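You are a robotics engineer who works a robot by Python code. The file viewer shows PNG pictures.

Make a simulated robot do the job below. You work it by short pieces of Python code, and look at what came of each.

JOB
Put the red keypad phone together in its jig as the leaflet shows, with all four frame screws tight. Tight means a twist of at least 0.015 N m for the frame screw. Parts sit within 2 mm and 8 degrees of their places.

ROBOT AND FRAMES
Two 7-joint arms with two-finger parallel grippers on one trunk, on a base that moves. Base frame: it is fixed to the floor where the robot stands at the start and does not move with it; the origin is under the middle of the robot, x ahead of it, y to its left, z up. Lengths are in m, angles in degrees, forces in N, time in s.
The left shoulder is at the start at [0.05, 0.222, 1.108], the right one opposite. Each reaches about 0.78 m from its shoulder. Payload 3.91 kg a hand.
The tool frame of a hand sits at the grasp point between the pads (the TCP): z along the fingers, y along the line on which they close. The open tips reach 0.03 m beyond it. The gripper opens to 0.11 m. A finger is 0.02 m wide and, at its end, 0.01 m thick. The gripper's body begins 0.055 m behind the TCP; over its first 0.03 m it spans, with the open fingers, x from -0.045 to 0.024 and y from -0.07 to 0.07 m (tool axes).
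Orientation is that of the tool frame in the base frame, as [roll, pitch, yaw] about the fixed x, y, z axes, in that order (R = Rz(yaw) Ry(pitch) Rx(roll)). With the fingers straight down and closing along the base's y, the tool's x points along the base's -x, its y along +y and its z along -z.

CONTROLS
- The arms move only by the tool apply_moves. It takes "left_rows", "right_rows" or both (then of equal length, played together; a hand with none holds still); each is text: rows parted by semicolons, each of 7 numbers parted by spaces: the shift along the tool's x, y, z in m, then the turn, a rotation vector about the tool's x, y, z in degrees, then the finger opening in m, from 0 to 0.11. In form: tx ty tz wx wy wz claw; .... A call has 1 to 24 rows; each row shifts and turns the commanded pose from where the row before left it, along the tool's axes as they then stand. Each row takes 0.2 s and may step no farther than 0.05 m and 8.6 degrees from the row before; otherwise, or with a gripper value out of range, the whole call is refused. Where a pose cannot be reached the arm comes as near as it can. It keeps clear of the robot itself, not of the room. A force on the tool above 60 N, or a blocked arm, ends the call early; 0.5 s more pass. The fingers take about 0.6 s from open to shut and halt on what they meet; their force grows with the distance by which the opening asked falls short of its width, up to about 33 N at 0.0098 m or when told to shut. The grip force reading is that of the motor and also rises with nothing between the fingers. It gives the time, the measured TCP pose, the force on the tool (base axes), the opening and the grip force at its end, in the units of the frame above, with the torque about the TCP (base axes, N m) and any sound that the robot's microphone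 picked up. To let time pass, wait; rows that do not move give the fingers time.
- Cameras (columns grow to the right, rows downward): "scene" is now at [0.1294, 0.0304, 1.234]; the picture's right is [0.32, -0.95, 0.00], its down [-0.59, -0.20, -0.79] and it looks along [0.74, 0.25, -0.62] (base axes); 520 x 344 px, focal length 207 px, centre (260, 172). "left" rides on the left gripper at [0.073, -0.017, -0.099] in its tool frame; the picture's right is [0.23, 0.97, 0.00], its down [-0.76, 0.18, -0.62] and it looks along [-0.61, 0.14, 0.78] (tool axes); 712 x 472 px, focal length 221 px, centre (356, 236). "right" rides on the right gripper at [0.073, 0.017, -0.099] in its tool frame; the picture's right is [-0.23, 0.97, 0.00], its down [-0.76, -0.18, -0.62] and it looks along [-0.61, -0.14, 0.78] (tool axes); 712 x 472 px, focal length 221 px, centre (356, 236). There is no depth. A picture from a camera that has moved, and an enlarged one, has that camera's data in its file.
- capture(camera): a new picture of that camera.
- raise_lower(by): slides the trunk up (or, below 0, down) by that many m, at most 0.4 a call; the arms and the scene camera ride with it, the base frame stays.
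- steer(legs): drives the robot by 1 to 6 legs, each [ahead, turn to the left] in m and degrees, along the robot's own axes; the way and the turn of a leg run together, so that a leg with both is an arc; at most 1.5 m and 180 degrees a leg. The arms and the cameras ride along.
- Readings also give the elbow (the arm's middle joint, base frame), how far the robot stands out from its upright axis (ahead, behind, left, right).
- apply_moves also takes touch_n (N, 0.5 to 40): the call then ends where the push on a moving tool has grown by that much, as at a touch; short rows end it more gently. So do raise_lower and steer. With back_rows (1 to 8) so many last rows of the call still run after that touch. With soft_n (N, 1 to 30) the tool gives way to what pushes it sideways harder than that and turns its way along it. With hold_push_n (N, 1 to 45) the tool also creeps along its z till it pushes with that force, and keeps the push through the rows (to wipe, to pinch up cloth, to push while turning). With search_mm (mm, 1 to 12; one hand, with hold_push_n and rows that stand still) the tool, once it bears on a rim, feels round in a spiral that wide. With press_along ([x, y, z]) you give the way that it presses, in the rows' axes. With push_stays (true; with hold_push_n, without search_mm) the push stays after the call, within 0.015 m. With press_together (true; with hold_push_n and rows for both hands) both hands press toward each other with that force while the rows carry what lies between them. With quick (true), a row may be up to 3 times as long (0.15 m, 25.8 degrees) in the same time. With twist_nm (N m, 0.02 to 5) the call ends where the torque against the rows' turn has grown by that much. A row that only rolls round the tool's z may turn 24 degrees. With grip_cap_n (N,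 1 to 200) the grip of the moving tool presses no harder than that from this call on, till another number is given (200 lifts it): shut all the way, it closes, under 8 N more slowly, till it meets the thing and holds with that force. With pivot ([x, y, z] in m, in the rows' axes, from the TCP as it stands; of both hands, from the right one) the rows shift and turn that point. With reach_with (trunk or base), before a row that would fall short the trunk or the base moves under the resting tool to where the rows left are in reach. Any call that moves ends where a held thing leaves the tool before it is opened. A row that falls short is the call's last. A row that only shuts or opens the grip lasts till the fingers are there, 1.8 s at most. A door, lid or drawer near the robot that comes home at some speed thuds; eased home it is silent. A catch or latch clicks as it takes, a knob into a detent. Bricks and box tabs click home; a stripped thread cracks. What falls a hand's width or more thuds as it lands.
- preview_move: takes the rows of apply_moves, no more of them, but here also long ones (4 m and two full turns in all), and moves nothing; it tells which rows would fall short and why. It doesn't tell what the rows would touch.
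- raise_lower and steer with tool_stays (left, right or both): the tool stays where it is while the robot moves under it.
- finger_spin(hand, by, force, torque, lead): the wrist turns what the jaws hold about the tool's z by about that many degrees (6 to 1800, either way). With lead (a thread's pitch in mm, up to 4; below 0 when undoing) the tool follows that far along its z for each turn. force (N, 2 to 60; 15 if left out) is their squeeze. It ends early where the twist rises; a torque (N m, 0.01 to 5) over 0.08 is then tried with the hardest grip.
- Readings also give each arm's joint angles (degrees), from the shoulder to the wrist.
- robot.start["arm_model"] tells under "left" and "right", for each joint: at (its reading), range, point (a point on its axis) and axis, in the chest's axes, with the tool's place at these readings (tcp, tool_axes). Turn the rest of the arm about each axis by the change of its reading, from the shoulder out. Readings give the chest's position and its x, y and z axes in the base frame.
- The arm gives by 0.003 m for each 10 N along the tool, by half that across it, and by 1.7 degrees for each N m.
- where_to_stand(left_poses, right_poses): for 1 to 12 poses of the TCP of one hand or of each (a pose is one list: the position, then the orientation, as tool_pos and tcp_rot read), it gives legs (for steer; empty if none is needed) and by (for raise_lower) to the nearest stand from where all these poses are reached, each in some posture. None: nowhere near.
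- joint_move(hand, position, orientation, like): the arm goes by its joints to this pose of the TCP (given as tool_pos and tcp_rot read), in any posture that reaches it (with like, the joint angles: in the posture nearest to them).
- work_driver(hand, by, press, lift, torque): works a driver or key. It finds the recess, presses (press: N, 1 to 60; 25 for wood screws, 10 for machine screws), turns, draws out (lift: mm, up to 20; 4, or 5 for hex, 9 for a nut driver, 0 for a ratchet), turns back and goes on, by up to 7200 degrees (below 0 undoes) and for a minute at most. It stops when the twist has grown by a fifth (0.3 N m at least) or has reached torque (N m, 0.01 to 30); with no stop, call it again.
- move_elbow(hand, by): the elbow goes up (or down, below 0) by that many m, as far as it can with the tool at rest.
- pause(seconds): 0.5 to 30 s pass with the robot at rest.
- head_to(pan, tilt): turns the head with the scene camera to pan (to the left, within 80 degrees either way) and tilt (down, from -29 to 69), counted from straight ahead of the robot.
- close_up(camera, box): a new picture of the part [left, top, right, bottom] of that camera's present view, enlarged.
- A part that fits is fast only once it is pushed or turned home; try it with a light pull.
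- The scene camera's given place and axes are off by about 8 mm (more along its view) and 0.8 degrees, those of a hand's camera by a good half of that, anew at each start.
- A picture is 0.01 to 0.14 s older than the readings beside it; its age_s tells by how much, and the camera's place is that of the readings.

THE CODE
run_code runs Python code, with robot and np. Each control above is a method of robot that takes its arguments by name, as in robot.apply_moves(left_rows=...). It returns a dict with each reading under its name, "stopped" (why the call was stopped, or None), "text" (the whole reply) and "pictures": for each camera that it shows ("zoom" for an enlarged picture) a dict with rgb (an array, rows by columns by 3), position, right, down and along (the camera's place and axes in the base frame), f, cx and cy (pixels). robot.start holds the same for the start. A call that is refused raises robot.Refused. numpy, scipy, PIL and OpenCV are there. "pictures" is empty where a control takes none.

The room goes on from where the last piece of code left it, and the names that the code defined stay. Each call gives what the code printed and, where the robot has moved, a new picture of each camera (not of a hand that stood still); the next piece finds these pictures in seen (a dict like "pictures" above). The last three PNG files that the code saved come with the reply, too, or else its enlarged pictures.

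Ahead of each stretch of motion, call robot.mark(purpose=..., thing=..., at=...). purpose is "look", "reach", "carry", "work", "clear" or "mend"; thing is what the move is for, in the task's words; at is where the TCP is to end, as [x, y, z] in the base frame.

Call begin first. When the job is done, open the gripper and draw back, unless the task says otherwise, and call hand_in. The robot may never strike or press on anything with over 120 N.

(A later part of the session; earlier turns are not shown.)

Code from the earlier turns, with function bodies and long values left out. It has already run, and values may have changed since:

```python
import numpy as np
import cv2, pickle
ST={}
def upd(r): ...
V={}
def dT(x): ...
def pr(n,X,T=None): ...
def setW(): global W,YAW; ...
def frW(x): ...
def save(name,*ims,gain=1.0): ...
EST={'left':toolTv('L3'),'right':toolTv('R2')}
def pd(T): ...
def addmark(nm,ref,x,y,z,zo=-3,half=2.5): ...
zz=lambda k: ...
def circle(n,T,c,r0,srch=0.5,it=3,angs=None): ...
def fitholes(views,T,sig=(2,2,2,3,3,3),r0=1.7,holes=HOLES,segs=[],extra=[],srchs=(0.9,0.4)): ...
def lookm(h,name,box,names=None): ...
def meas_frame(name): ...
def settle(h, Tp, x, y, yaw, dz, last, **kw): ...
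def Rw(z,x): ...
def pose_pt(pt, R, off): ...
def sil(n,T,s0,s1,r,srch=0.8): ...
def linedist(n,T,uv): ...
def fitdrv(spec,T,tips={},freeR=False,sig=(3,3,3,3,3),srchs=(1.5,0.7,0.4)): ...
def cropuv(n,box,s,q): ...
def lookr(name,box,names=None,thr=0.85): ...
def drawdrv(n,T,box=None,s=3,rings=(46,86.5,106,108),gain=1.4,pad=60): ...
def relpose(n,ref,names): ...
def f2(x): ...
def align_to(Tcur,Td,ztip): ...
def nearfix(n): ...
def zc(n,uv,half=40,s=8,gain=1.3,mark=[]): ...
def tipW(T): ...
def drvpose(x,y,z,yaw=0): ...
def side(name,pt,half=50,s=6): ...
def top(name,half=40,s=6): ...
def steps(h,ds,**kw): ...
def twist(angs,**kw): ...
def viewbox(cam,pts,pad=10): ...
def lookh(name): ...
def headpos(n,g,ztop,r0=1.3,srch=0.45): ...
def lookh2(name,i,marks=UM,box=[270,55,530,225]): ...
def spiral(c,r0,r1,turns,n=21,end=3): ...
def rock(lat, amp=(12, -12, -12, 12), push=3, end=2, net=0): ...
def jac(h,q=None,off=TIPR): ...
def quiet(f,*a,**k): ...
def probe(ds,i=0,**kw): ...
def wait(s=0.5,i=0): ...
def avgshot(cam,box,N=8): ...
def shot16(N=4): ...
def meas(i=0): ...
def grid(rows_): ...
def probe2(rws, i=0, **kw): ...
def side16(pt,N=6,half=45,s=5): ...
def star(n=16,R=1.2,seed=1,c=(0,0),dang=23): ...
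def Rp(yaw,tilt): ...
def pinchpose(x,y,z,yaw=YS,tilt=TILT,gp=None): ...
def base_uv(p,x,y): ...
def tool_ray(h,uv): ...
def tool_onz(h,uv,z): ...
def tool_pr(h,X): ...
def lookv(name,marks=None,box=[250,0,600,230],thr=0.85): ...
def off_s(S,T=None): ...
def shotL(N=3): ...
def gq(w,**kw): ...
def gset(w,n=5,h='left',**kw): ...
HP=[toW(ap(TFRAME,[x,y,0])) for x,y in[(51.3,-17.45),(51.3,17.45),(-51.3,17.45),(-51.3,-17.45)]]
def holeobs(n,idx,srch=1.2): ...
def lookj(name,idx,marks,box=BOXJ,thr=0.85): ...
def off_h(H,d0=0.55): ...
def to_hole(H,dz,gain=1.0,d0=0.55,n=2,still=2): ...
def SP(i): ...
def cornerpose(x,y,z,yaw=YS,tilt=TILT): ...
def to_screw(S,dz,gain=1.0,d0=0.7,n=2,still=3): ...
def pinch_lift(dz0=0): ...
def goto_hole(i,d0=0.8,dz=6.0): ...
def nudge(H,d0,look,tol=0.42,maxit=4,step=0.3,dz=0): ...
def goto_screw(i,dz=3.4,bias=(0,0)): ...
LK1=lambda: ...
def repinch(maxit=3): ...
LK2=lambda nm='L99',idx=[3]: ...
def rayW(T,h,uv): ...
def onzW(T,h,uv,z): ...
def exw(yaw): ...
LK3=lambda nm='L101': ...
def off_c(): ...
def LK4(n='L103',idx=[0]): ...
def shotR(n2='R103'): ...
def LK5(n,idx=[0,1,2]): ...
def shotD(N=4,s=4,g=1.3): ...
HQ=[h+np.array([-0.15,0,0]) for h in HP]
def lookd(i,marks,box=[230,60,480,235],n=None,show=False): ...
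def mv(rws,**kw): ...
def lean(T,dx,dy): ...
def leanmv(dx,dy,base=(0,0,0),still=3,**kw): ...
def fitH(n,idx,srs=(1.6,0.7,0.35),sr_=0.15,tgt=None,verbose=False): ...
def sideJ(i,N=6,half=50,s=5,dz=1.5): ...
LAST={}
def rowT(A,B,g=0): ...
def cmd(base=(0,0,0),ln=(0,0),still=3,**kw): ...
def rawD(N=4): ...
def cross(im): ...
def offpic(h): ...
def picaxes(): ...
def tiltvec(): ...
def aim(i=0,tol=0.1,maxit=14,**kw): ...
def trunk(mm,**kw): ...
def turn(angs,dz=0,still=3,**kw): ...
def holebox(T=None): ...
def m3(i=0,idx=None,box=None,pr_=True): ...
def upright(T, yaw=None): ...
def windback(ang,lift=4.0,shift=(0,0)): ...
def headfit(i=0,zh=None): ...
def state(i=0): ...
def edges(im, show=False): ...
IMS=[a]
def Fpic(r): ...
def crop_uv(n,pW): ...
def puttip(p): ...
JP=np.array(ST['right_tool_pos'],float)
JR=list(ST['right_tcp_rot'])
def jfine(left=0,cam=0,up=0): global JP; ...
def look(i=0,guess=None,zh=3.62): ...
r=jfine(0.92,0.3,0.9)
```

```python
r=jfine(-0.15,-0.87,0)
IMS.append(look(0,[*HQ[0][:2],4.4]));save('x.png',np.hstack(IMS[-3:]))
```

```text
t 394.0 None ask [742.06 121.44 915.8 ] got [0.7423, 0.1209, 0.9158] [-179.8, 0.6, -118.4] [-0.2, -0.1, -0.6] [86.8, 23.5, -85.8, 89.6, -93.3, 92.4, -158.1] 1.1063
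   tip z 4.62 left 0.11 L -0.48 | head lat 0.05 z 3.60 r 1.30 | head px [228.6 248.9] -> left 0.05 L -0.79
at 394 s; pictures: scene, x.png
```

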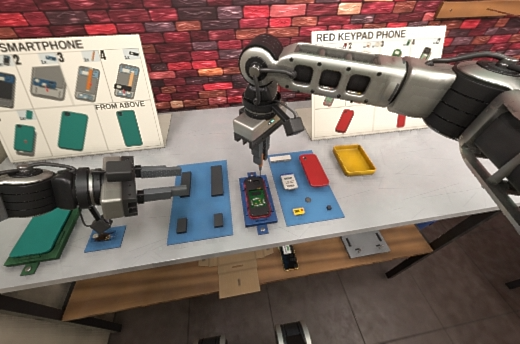

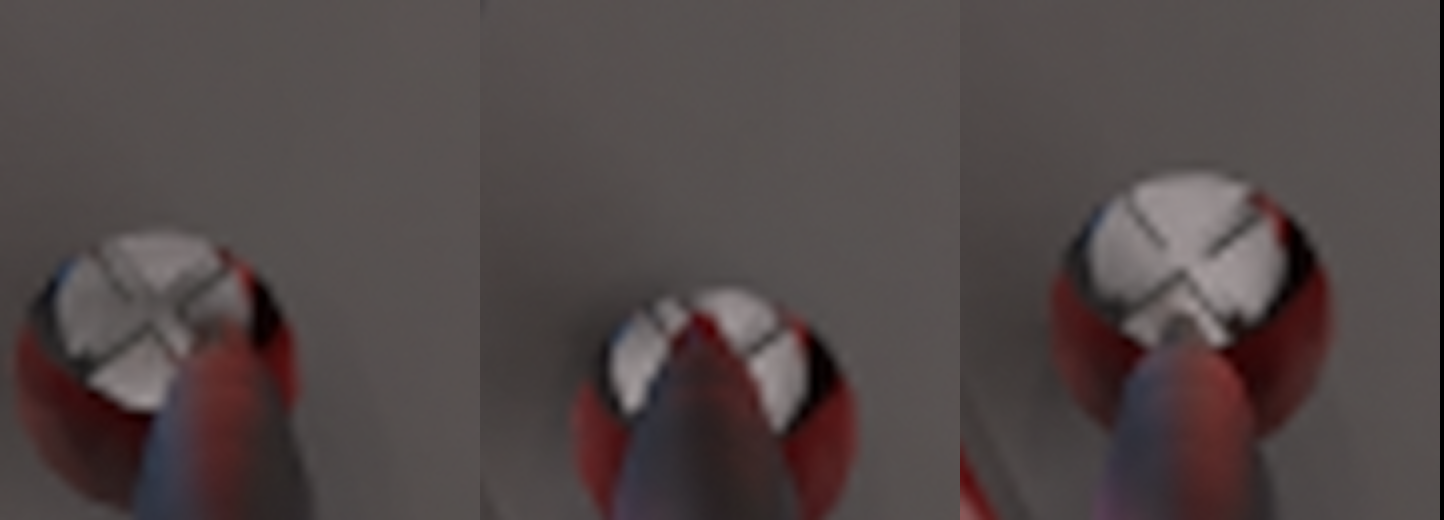

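```python
r=cmd(base=(0,0,-2.2),still=3);Fpic(r);print(r['right_torque'],r['right_tool_pos'],r['right_tcp_rot'])
IMS.append(look(0,[*LAST['t'][:2],3.6]));save('x.png',np.hstack(IMS[-3:]))
```

```text
t 395.1 None base (0, 0, -2.2) lean [0 0] F_W [ 0.01 -0.07  2.16]
   pull left -0.06 toward-cam -0.03 press 2.16
[-0.11, 0.06, -0.01] [0.7426, 0.1211, 0.9147] [-179.8, 0.7, -118.4]
   tip z 3.62 left 0.11 L -0.58 | head lat 0.05 z 3.55 r 1.28 | head px [229.4 267.5] -> left 0.06 L -0.90
at 395 s; pictures: scene, x.png
```

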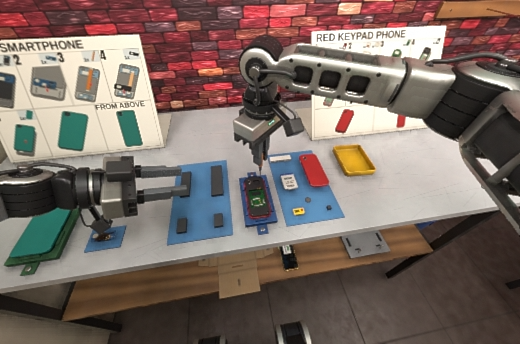

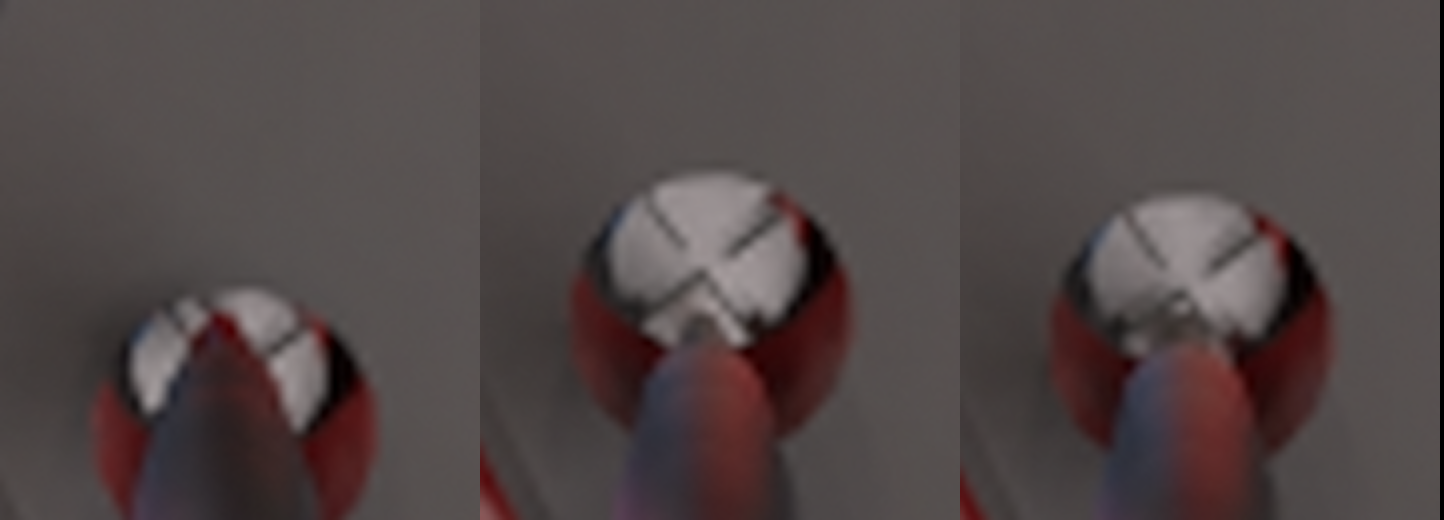

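```python
def cmds(bs,still=3,**kw):
    T=EST['right'];rws=[]
    for b in bs:
        T2=T.copy();T2[:3,3]+=np.array(b[:3])*1e-3
        if len(b)>3: T2=T2@dT([0,0,0,0,0,np.radians(b[3])])
        rws.append(rowT(T,T2));T=T2
    r=upd(robot.apply_moves(right_rows='; '.join(rws+['0 0 0 0 0 0 0']*still),**kw));EST['right']=T
    print('t',r['t'],r['stopped'],np.round(np.sum([list(b)+[0]*(4-len(b)) for b in bs],0),2),r['right_torque'],r['right_tool_pos'],r['right_tcp_rot'],'q7',r['right_joint angles'][6],[l for l in r['text'].split('\n') if l.startswith('heard')]);Fpic(r);return r
r=cmds([(0,0,-1),(-1,-1,0),(0,0,0),(-1,-1,0)],still=4)
IMS.append(look(0,[*HQ[0][:2],3.6]));save('x.png',np.hstack(IMS[-3:]))
```

```text
t 396.8 None [-2 -2 -1  0] [0.1, -0.09, -0.01] [0.7402, 0.12, 0.9138] [-179.7, 1.0, -118.2] q7 -157.6 []
   pull left -0.57 toward-cam 1.36 press 4.58
   tip z 3.53 left -0.40 L 0.94 | head lat 0.02 z 3.40 r 1.29 | head px [194.  379.1] -> left -0.43 L 0.76
at 397 s; pictures: scene, x.png
```

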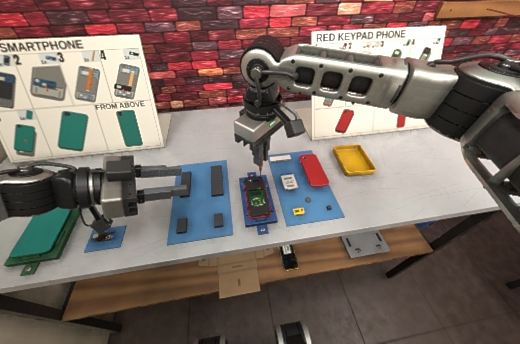

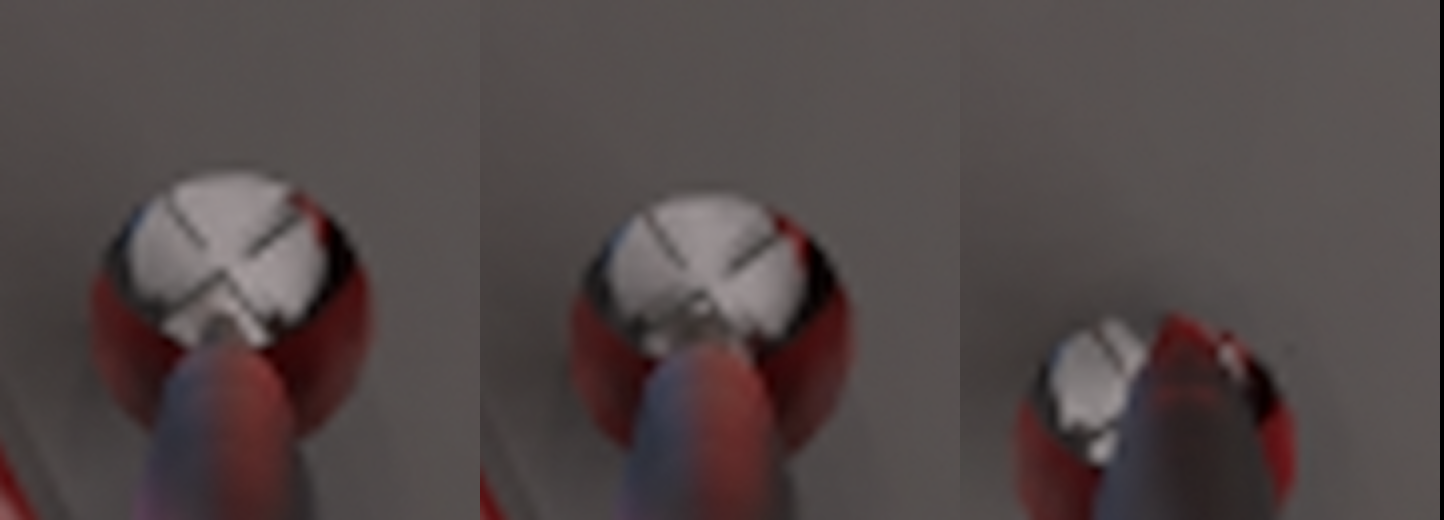

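```python
r=cmds([(0.3,0.2,0,18),(0.3,0.2,0,18),(0.3,0.2,0,17)],still=3)
IMS.append(look(0,LAST['t']));save('x.png',np.hstack(IMS[-3:]))
```

```text
t 398.1 None [ 0.9  0.6  0.  53. ] [0.08, -0.07, 0.0] [0.7407, 0.1202, 0.9138] [179.4, 0.5, -171.1] q7 -105.1 []
   pull left 0.79 toward-cam 0.12 press 4.55
   tip z 3.37 left 0.32 L 1.18 | head lat 0.16 z 3.17 r 1.37 | head px [242.3 394.7] -> left 0.24 L 1.00
at 398 s; pictures: scene, right, x.png
```

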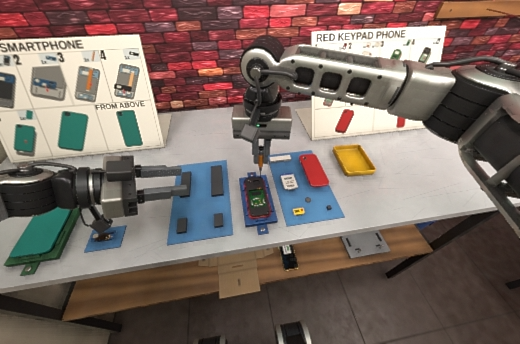

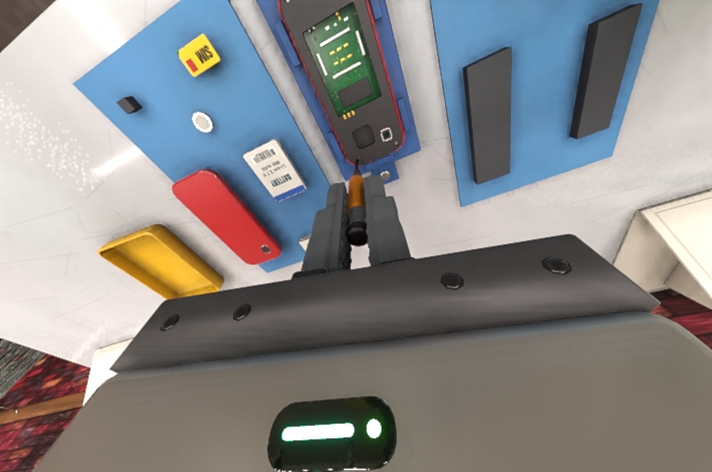

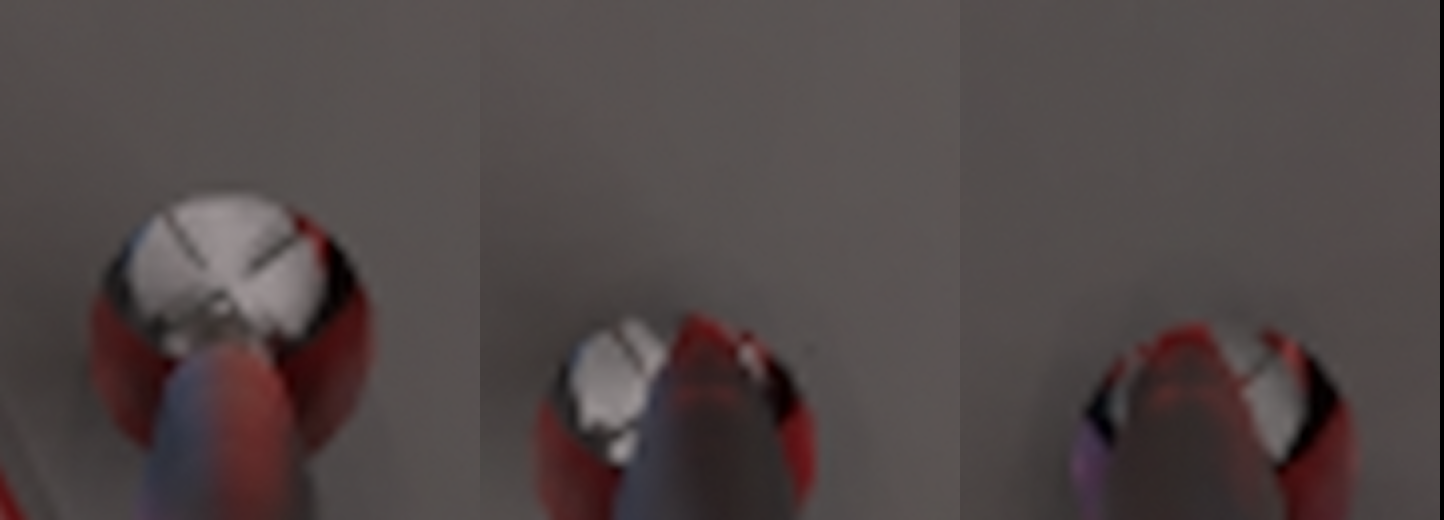

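```python
def bvec(left,cam):
    l,u=picaxes();return W[:2,:2]@(left*l+cam*u)
b=bvec(-1.0,-1.6)
r=cmds([(b[0]/2,b[1]/2,0,15),(b[0]/2,b[1]/2,0,15)],still=3)
IMS.append(look(0,[*HQ[0][:2],3.6]));save('x.png',np.hstack(IMS[-3:]))
```

```text
t 399.5 None [ 1.62  0.97  0.   30.  ] [-0.01, 0.11, -0.01] [0.7417, 0.1214, 0.9142] [179.6, 0.1, 158.6] q7 -75.2 []
   pull left -0.61 toward-cam -0.51 press 4.81
   tip z 3.45 left -0.05 L 0.48 | head lat 0.08 z 3.59 r 1.30 | head px [217.6 352.3] -> left -0.10 L 0.36
at 400 s; pictures: scene, right, x.png
```

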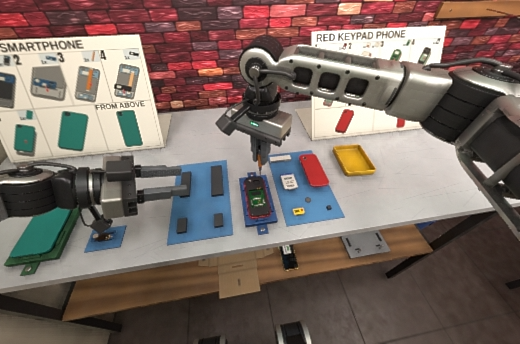

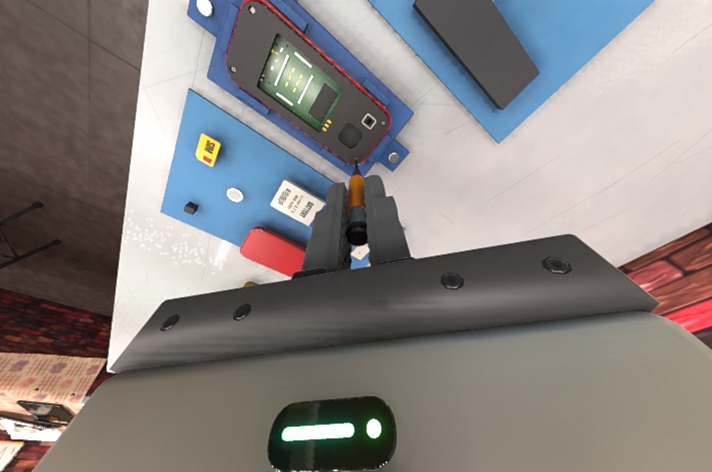

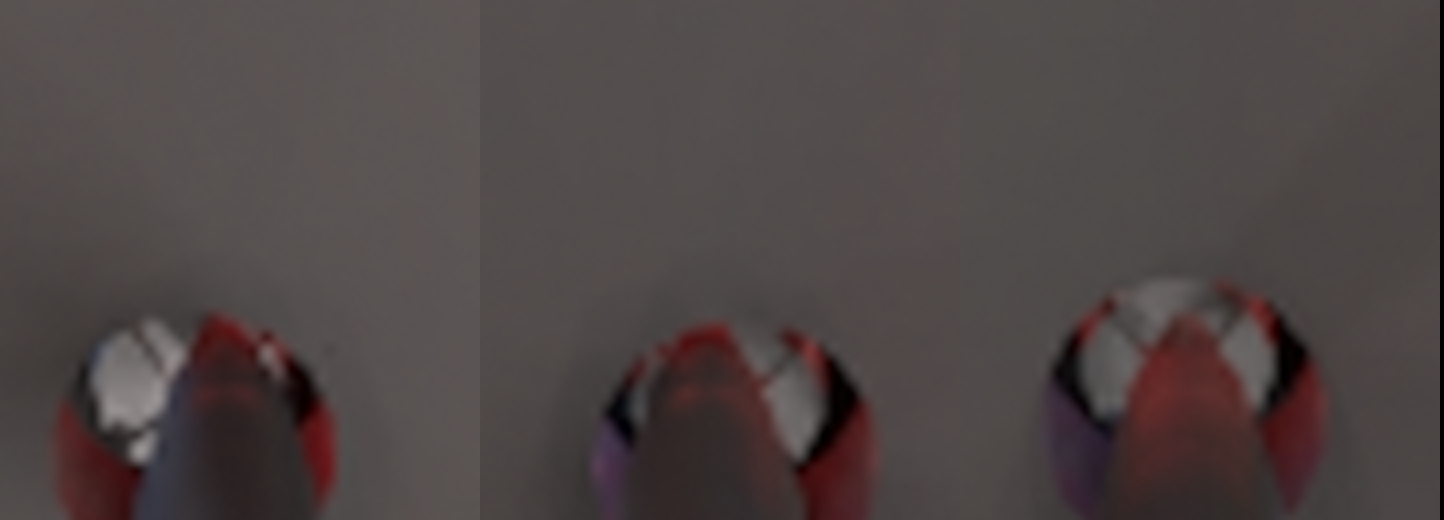

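```python
b=bvec(0.1,-0.4)
r=cmds([(b[0],b[1],0,0),(0,0,0,23),(0,0,0,23),(0,0,0,24)],still=2)
IMS.append(look(0,[*HQ[0][:2],3.6]))
r=cmds([(0,0,0,20)]*4,still=2)
IMS.append(look(0,[*HQ[0][:2],3.6]))
r=cmds([(0,0,0,21)]*4,still=2)
IMS.append(look(0,[*HQ[0][:2],3.6]));save('x.png',np.hstack(IMS[-3:]))
```

```text
t 400.8 None [ 0.29 -0.29  0.   70.  ] [0.06, 0.03, 0.01] [0.7425, 0.1212, 0.9143] [179.5, -0.7, 88.9] q7 -5.5 []
   pull left -0.27 toward-cam -0.14 press 4.64
   tip z 3.61 left -0.44 L -0.09 | head lat -0.02 z 3.74 r 1.29 | head px [194.5 311.7] -> left -0.42 L -0.24
t 402.1 None [ 0  0  0 80] [-0.07, 0.11, 0.04] [0.7425, 0.121, 0.9142] [-179.9, -0.3, 8.8] q7 74.1 []
   pull left 1.01 toward-cam 1.09 press 5.33
   tip z 3.37 left -0.36 L 0.18 | head lat -0.07 z 3.41 r 1.29 | head px [203.2 327.8] -> left -0.30 L -0.00
t 403.4 None [ 0  0  0 84] [-0.1, 0.08, 0.01] [0.7424, 0.1207, 0.9141] [-179.3, 0.1, -75.4] q7 158.0 []
   pull left 1.30 toward-cam -0.82 press 5.27
   tip z 3.65 left 0.44 L 0.65 | head lat 0.04 z 3.50 r 1.29 | head px [255.  358.1] -> left 0.42 L 0.46
at 403 s; pictures: scene, right, x.png
```

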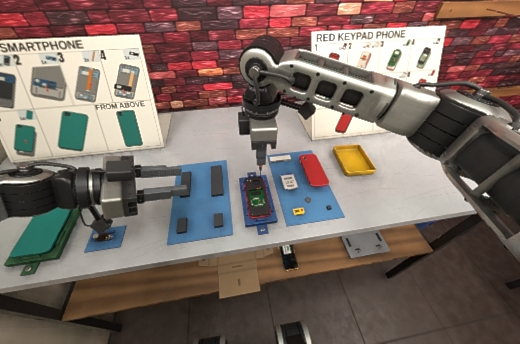

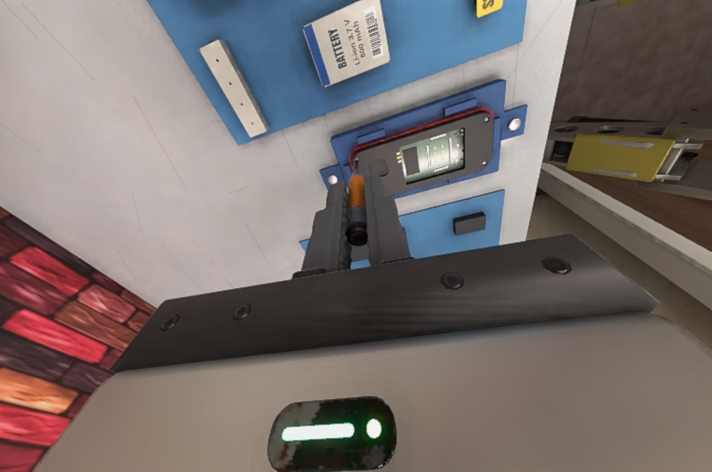

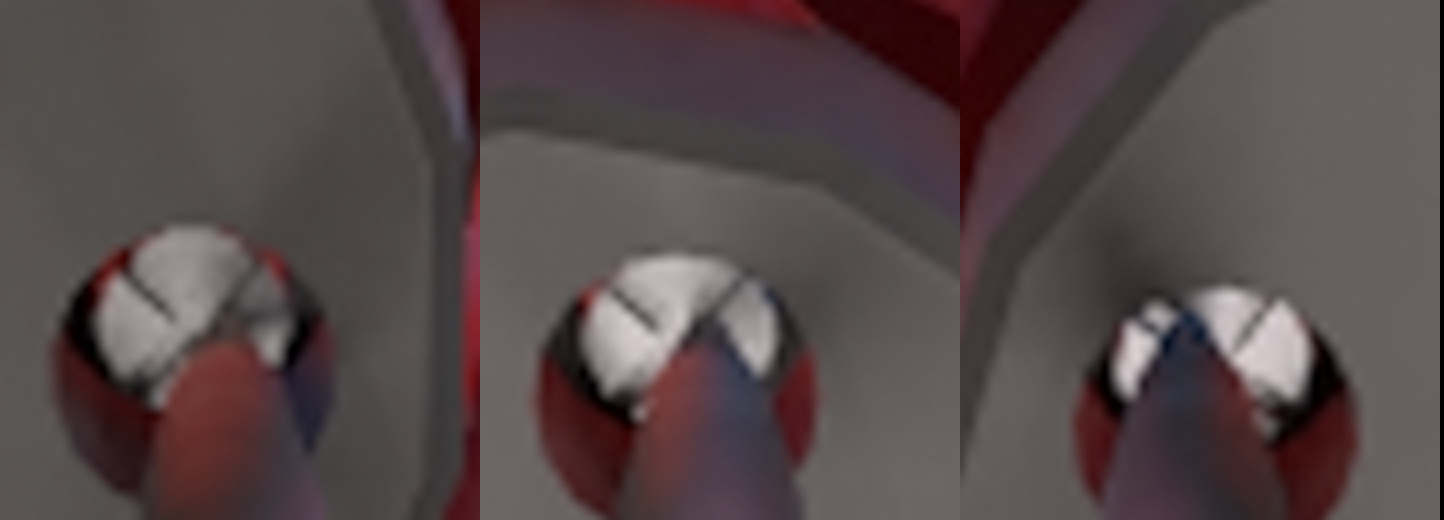

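```python
t=LAST['t'];o=t[:2]-HQ[0][:2];F=np.array(ST['right_mean force'])@W[:3,:3]
free=o-F[:2]*1.0   # where the tip goes when unloaded
b=W[:2,:2]@(-free*0.6);print(o,free,b)
r=cmds([(b[0]/2,b[1]/2,1.6),(b[0]/2,b[1]/2,1.6)]+[(0,0,0,-22.5)]*14,still=2)
IMS.append(look(0,[*HQ[0][:2],5.2]));save('x.png',np.hstack([IMS[-8],IMS[-2],IMS[-1]]))
```

```text
[ 0.204  -0.7652] [ 1.6895 -0.3616] [-1.0287 -0.1288]
t 407.2 None [  -1.03   -0.13    3.2  -315.  ] [-0.02, 0.04, -0.01] [0.7419, 0.1197, 0.9152] [179.9, 0.6, -120.3] q7 -156.2 []
   pull left 0.11 toward-cam -0.28 press -0.38
   tip z 4.96 left 0.44 L 0.93 | head lat 0.03 z 3.49 r 1.27 | head px [257.1 341.9] -> left 0.45 L 0.73
at 407 s; pictures: scene, right, x.png
```

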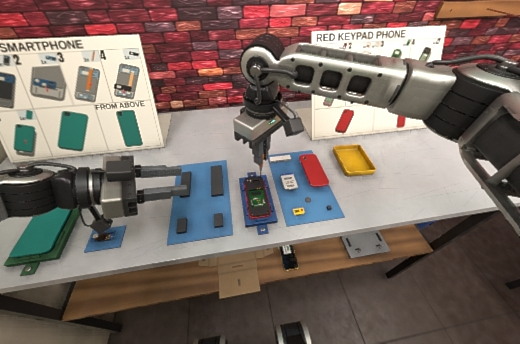

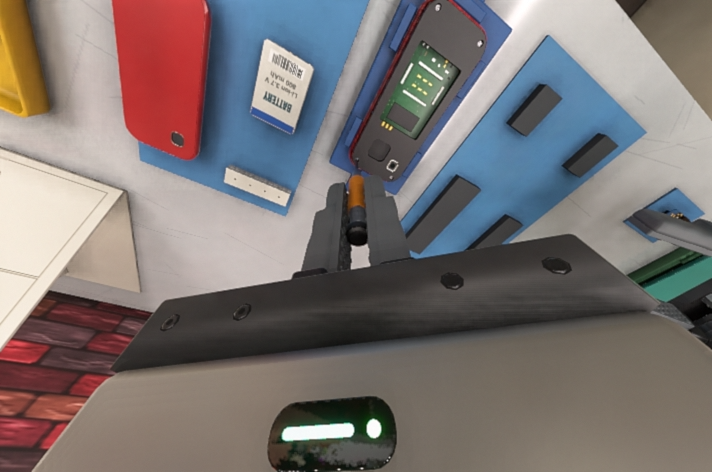

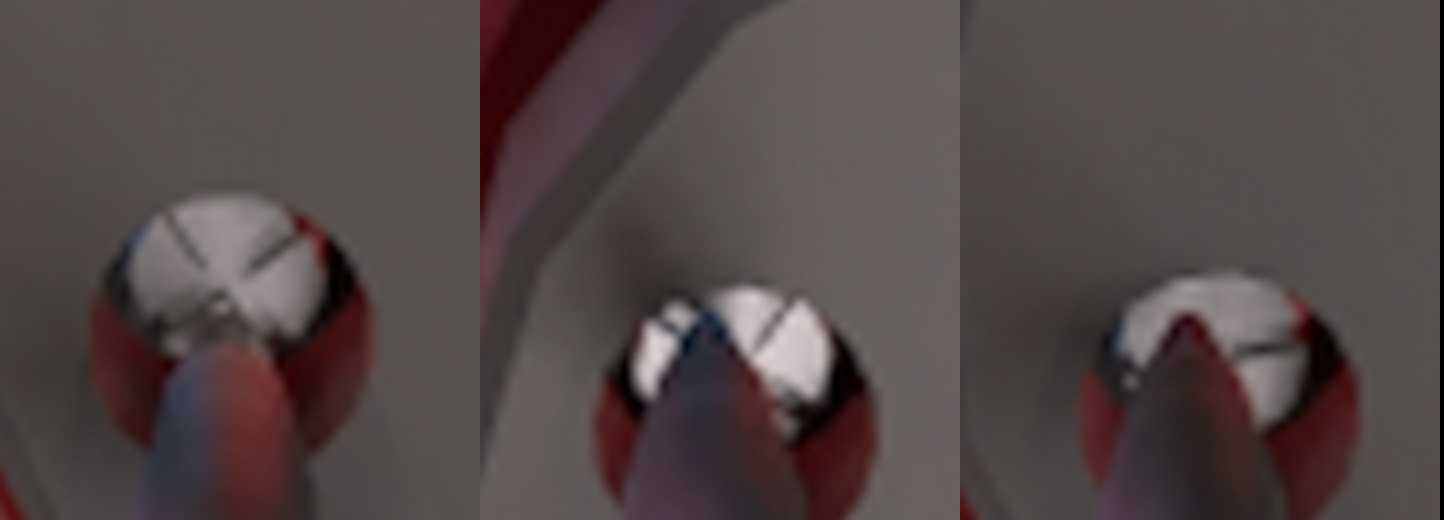

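```python
b=bvec(-0.45,-0.73);print(b)
r=cmds([(b[0],b[1],-0.6),(0,0,0),(0,0,-1.2),(0,0,-1.2)],still=3)
IMS.append(look(0,[*HQ[0][:2],3.5]));save('x.png',np.hstack(IMS[-3:]))
```

```text
[0.1405 0.846 ]
t 408.7 None [ 0.14  0.85 -3.    0.  ] [0.02, -0.03, -0.02] [0.742, 0.1225, 0.9152] [179.9, 0.7, -120.4] q7 -156.1 []
   pull left -0.00 toward-cam 0.07 press 2.13
   tip z 3.52 left -0.26 L 0.35 | head lat 0.05 z 3.63 r 1.25 | head px [203.8 342.6] -> left -0.30 L 0.22
at 409 s; pictures: scene, x.png
```

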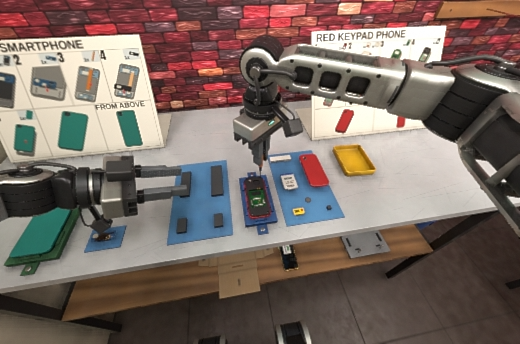

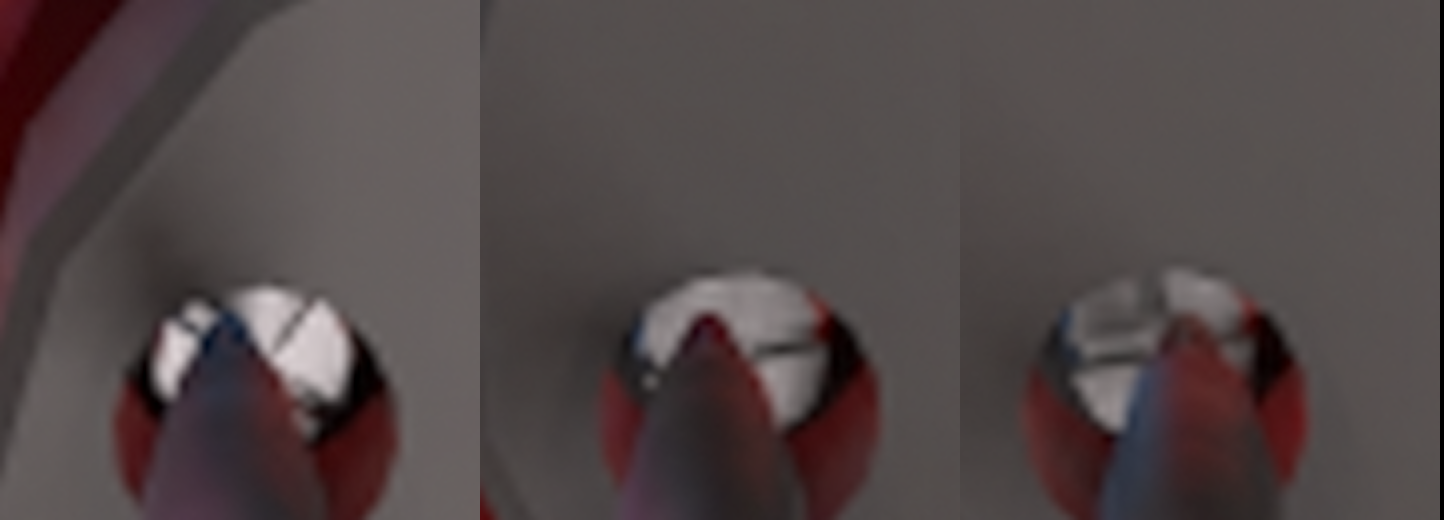

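```python
uv=pr('LS',frW(HP[0]+[0,0,22]))/6+V['LS']['box'][:2];print(uv)
SB=[int(uv[0])-45,int(uv[1])-34,int(uv[0])+45,int(uv[1])+34]
im,p=avgshot('left',SB,8);print(im.shape,p['f'],p['cx'],p['cy'])
SIDE0=im.copy()
save('x.png',(255*(cv2.resize(im[::-1,::-1],None,fx=2,fy=2,interpolation=cv2.INTER_CUBIC).clip(0,255)/255)**(1/1.5)).astype(np.uint8))
```

```text
[350.2697 131.9864]
(472, 712, 3) 1536.8 397.6 964.8
at 409 s; pictures: x.png
```

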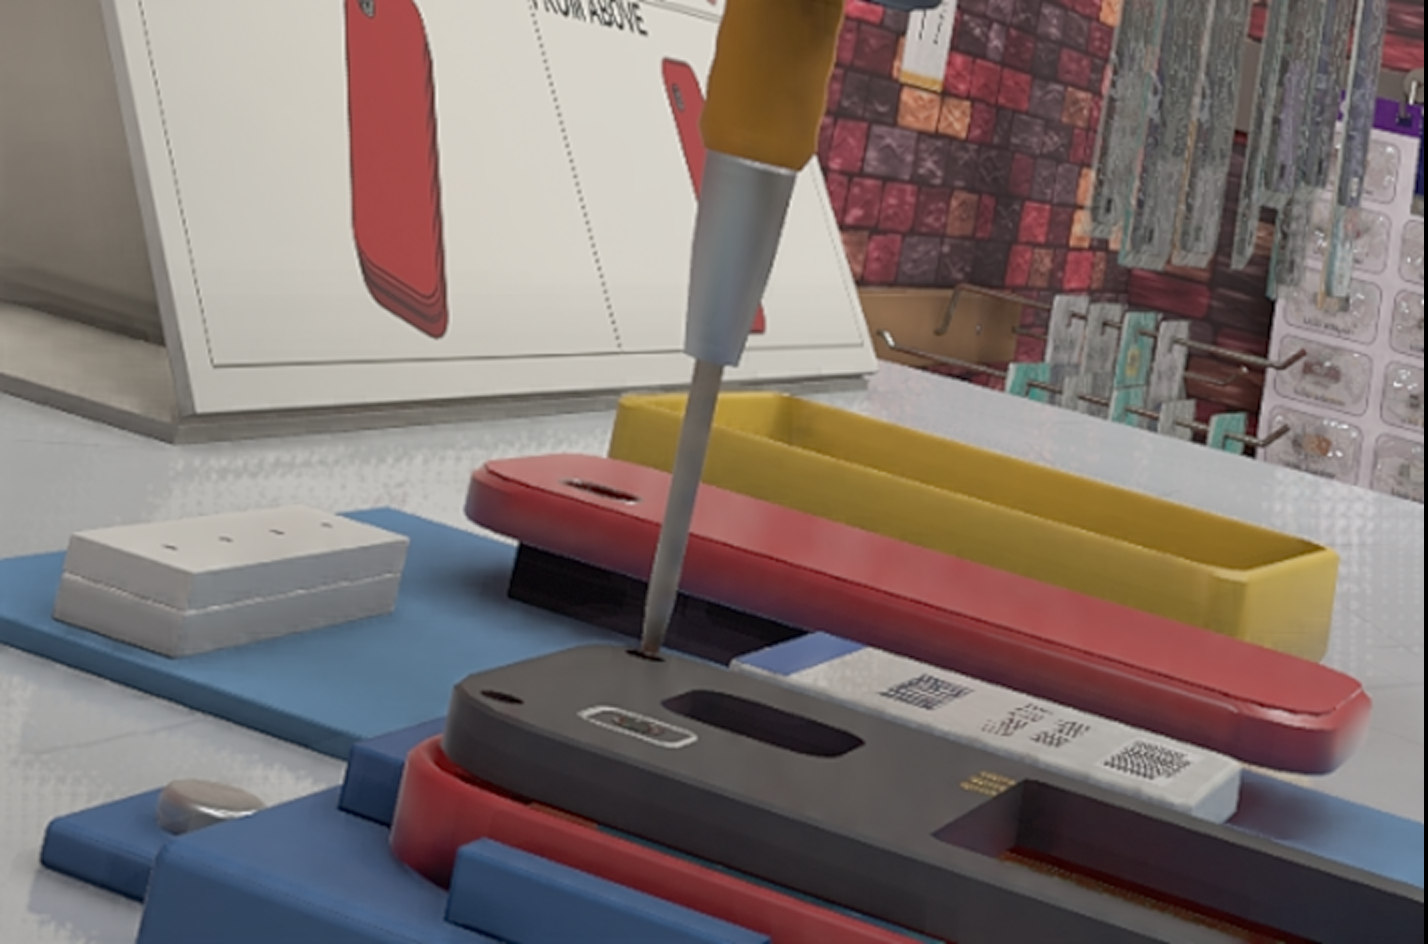

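```python
def gauge(box=None,N=6,show=False):
    box=box or SB
    im,p=avgshot('left',box,N);f=im[::-1,::-1].astype(np.float32)
    o=(f[...,0]-f[...,2])/(f.sum(2)+20);og=(f[...,1]-f[...,2])/(f.sum(2)+20)
    m=((o>0.28)&(og>0.12)&(f[...,1]<0.8*f[...,0])).astype(np.uint8);m[200:]=0
    m=cv2.morphologyEx(m,cv2.MORPH_OPEN,np.ones((9,9),np.uint8))
    n,lab,st,ce=cv2.connectedComponentsWithStats(m);k=1+np.argmax(st[1:,4]);ys,xs=np.nonzero(lab==k)
    ax=np.array([-0.195,0.981]);nx=np.array([0.981,0.195]);pts=np.c_[xs,ys];s=pts@ax;e=np.percentile(s,99.5);c=np.median((pts@nx)[(s>e-20)&(s<e-6)])
    ss=np.arange(e-10,e+10,0.1);G=ss[:,None,None]*ax+(c+np.arange(-10,10.1,1))[None,:,None]*nx
    pf=cv2.remap((f[...,2]-f[...,0]*0.6),G[...,0].astype(np.float32),G[...,1].astype(np.float32),cv2.INTER_CUBIC).mean(1)
    lo,hi=pf[:30].mean(),pf[-30:].mean();edge=ss[np.argmax(pf>(lo+hi)/2)]
    g=f.mean(2);sh=np.zeros(2)
    if 'ref' in GA and GA['box']==box:
        T=np.eye(2,3,dtype=np.float32);msk=np.zeros(g.shape,np.uint8);msk[335:460,200:560]=1
        _,T=cv2.findTransformECC(GA['ref'],g,T,cv2.MOTION_TRANSLATION,(3,60,1e-6),msk,3);sh=T[:,2]
    else: GA.update(ref=g,box=box,e0=edge)
    d=(edge-sh@ax-GA['e0'])/6.2
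    print('   gauge: sunk %.3f mm (edge %.2f, lateral %.1f, cam shift %s)'%(d,edge,c,np.round(sh,2)));GA['im']=f;return d
GA={}
gauge();gauge()
r=cmds([(0,0,-1.5)],still=3);gauge()
IMS.append(look(0,[*HQ[0][:2],3.5]))
r=cmds([(0,0,0,20)]*3,still=2);gauge()
IMS.append(look(0,[*HQ[0][:2],3.5]));save('x.png',np.hstack(IMS[-3:]))
```

```text
gauge: sunk 0.000 mm (edge 4.70, lateral 384.6, cam shift [0. 0.])
   gauge: sunk -0.001 mm (edge 4.69, lateral 384.7, cam shift [ 0. -0.])
t 409.6 None [ 0.   0.  -1.5  0. ] [-0.02, -0.04, 0.0] [0.742, 0.1225, 0.9152] [180.0, 0.7, -120.4] q7 -156.1 []
   pull left -0.45 toward-cam -0.18 press 4.79
   gauge: sunk 0.082 mm (edge 5.30, lateral 384.1, cam shift [-0.59 -0.03])
   tip z 3.42 left -0.26 L 0.33 | head lat 0.03 z 3.54 r 1.25 | head px [203.2 342.5] -> left -0.30 L 0.22
t 410.7 None [ 0  0  0 60] [-0.04, 0.06, 0.0] [0.7408, 0.1214, 0.914] [179.8, 0.4, 180.0] q7 -96.3 []
   pull left -0.47 toward-cam -0.36 press 4.28
   gauge: sunk 0.111 mm (edge 6.17, lateral 381.7, cam shift [-0.5  0.7])
   tip z 3.14 left -0.32 L 0.12 | head lat 0.09 z 3.64 r 1.27 | head px [195.8 337.4] -> left -0.41 L 0.14
at 411 s; pictures: scene, right, x.png
```

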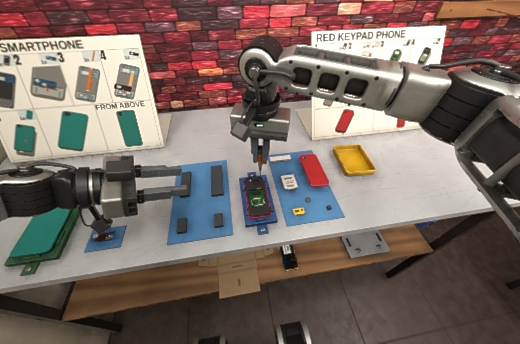

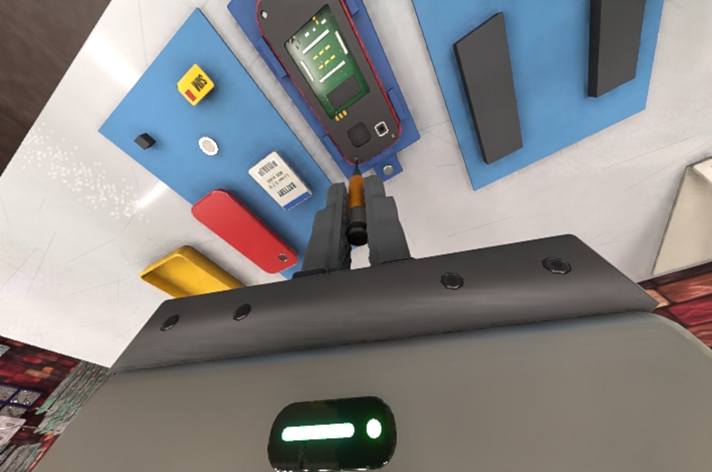

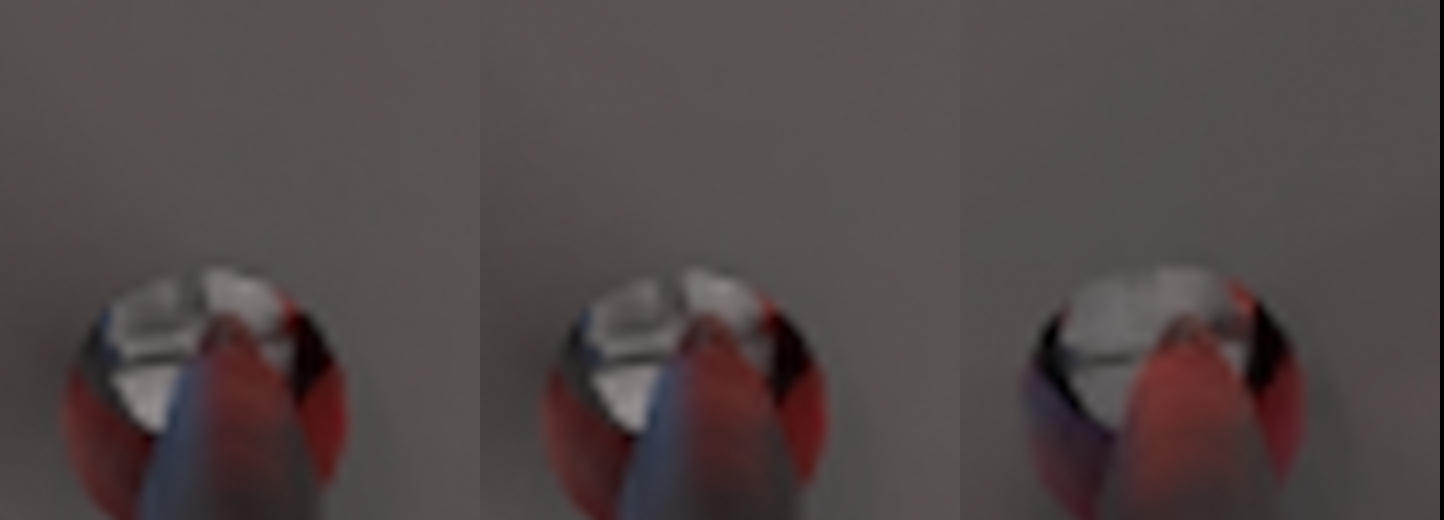

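```python
r=cmds([(0,0,-0.1,21)]*6,still=2);gauge()
IMS.append(look(0,[*HQ[0][:2],3.4]))
r=cmds([(0,0,-0.05,21.5)]*6,still=2);gauge()
IMS.append(look(0,[*HQ[0][:2],3.4]));save('x.png',np.hstack(IMS[-3:]))
```

```text
t 412.5 None [  0.    0.   -0.6 126. ] [-0.15, -0.09, 0.04] [0.7404, 0.121, 0.9137] [179.4, -0.8, 53.7] q7 30.1 []
   pull left 1.81 toward-cam 0.49 press 8.57
   gauge: sunk 0.336 mm (edge 8.69, lateral 380.2, cam shift [-1.84  1.59])
   tip z 3.17 left -0.36 L 0.21 | head lat 0.02 z 3.55 r 1.26 | head px [199.2 340.8] -> left -0.36 L 0.19
t 414.3 None [  0.    0.   -0.3 129. ] [-0.14, 0.11, 0.05] [0.7408, 0.121, 0.9137] [-179.6, 0.1, -75.2] q7 158.0 []
   pull left 1.24 toward-cam -1.84 press 7.63
   gauge: sunk 0.299 mm (edge 8.32, lateral 381.7, cam shift [-2.33  1.34])
   tip z 3.33 left -0.17 L 0.34 | head lat 0.03 z 3.50 r 1.26 | head px [209.1 343.7] -> left -0.22 L 0.23
at 414 s; pictures: scene, right, x.png
```

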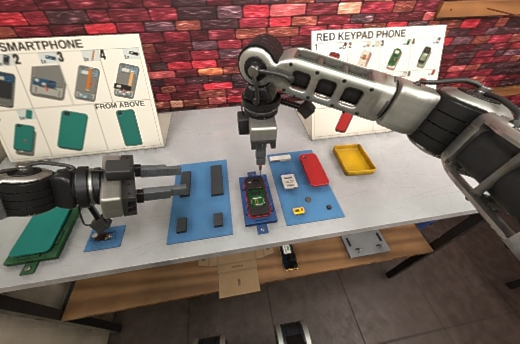

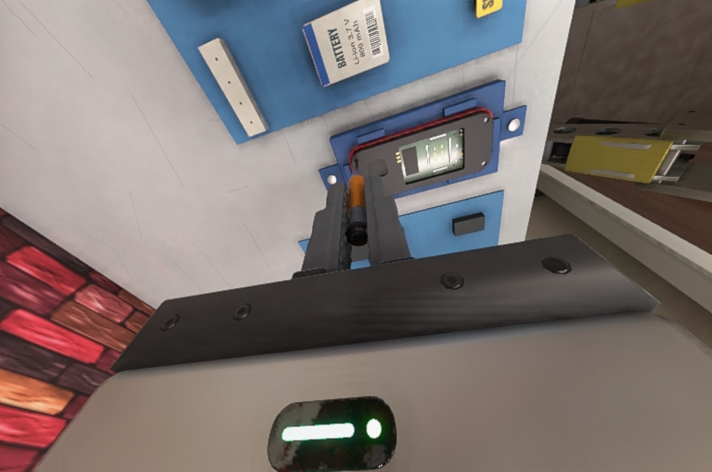

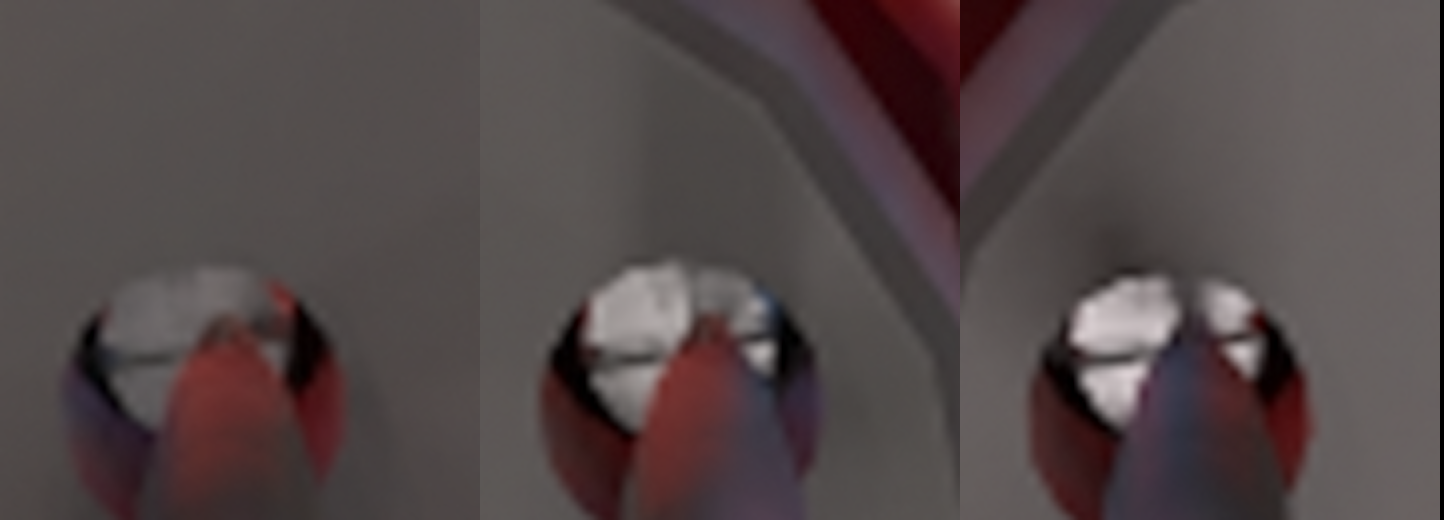

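```python
b=bvec(0.69,-0.72);print(b)
r=cmds([(b[0],b[1],0)],still=4);gauge()
IMS.append(look(0,[*HQ[0][:2],3.3]));save('x.png',np.hstack(IMS[-3:]))
```

```text
[0.6681 0.7403]
t 415.4 None [0.67 0.74 0.   0.  ] [-0.24, 0.1, 0.0] [0.741, 0.1213, 0.9137] [-179.6, 0.1, -75.4] q7 158.0 []
   pull left 1.41 toward-cam -2.30 press 8.17
   gauge: sunk 0.299 mm (edge 8.39, lateral 380.0, cam shift [-2.7   1.34])
   tip z 3.27 left -0.14 L 0.28 | head lat 0.04 z 3.42 r 1.25 | head px [211.6 336.9] -> left -0.19 L 0.13
at 415 s; pictures: scene, x.png
```

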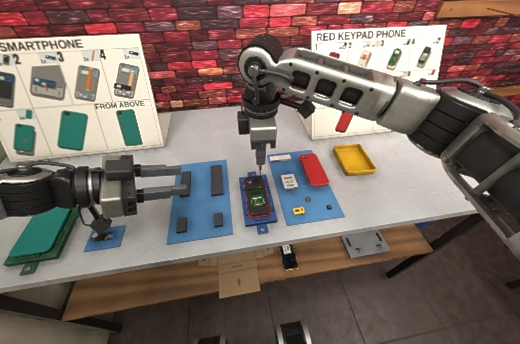

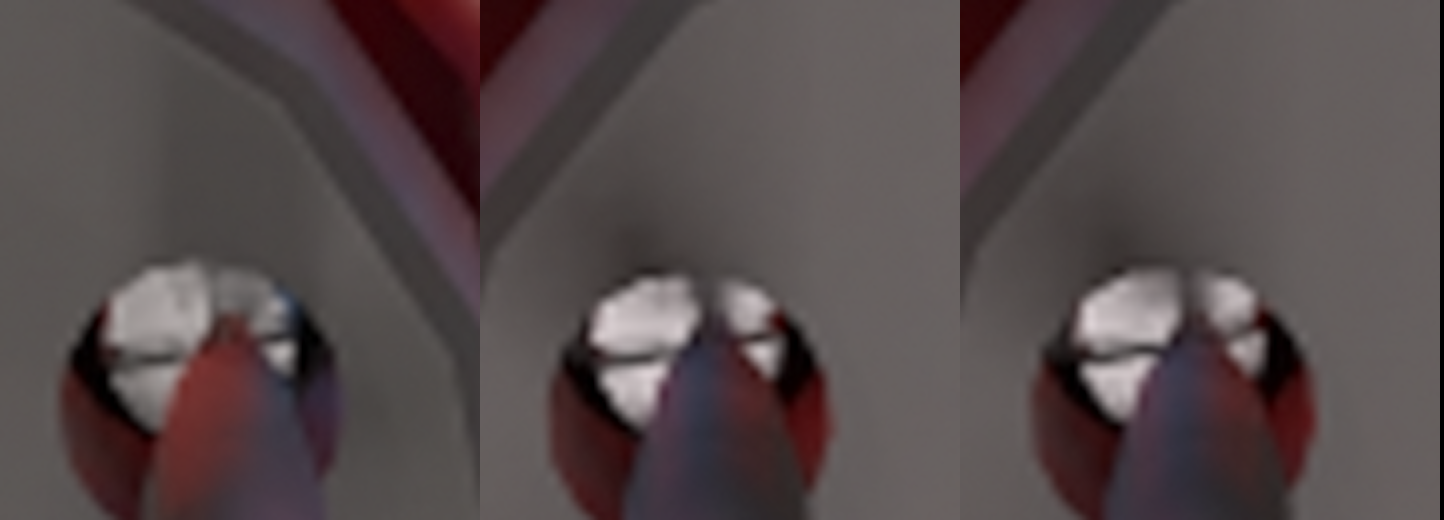

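```python
r=cmds([(0.8,0,0)],still=4);gauge()
IMS.append(look(0,[*HQ[0][:2],3.3]));save('x.png',np.hstack(IMS[-3:]))
```

```text
t 416.5 None [0.8 0.  0.  0. ] [-0.09, 0.15, 0.0] [0.7433, 0.1214, 0.9147] [-179.6, 0.3, -75.4] q7 157.8 []
   pull left 1.98 toward-cam -1.23 press 6.04
   gauge: sunk 0.213 mm (edge 8.13, lateral 376.4, cam shift [-3.05  1.55])
   tip z 3.21 left 0.35 L -0.02 | head lat 0.04 z 3.31 r 1.26 | head px [248.8 313.5] -> left 0.33 L -0.22
at 417 s; pictures: scene, x.png
```

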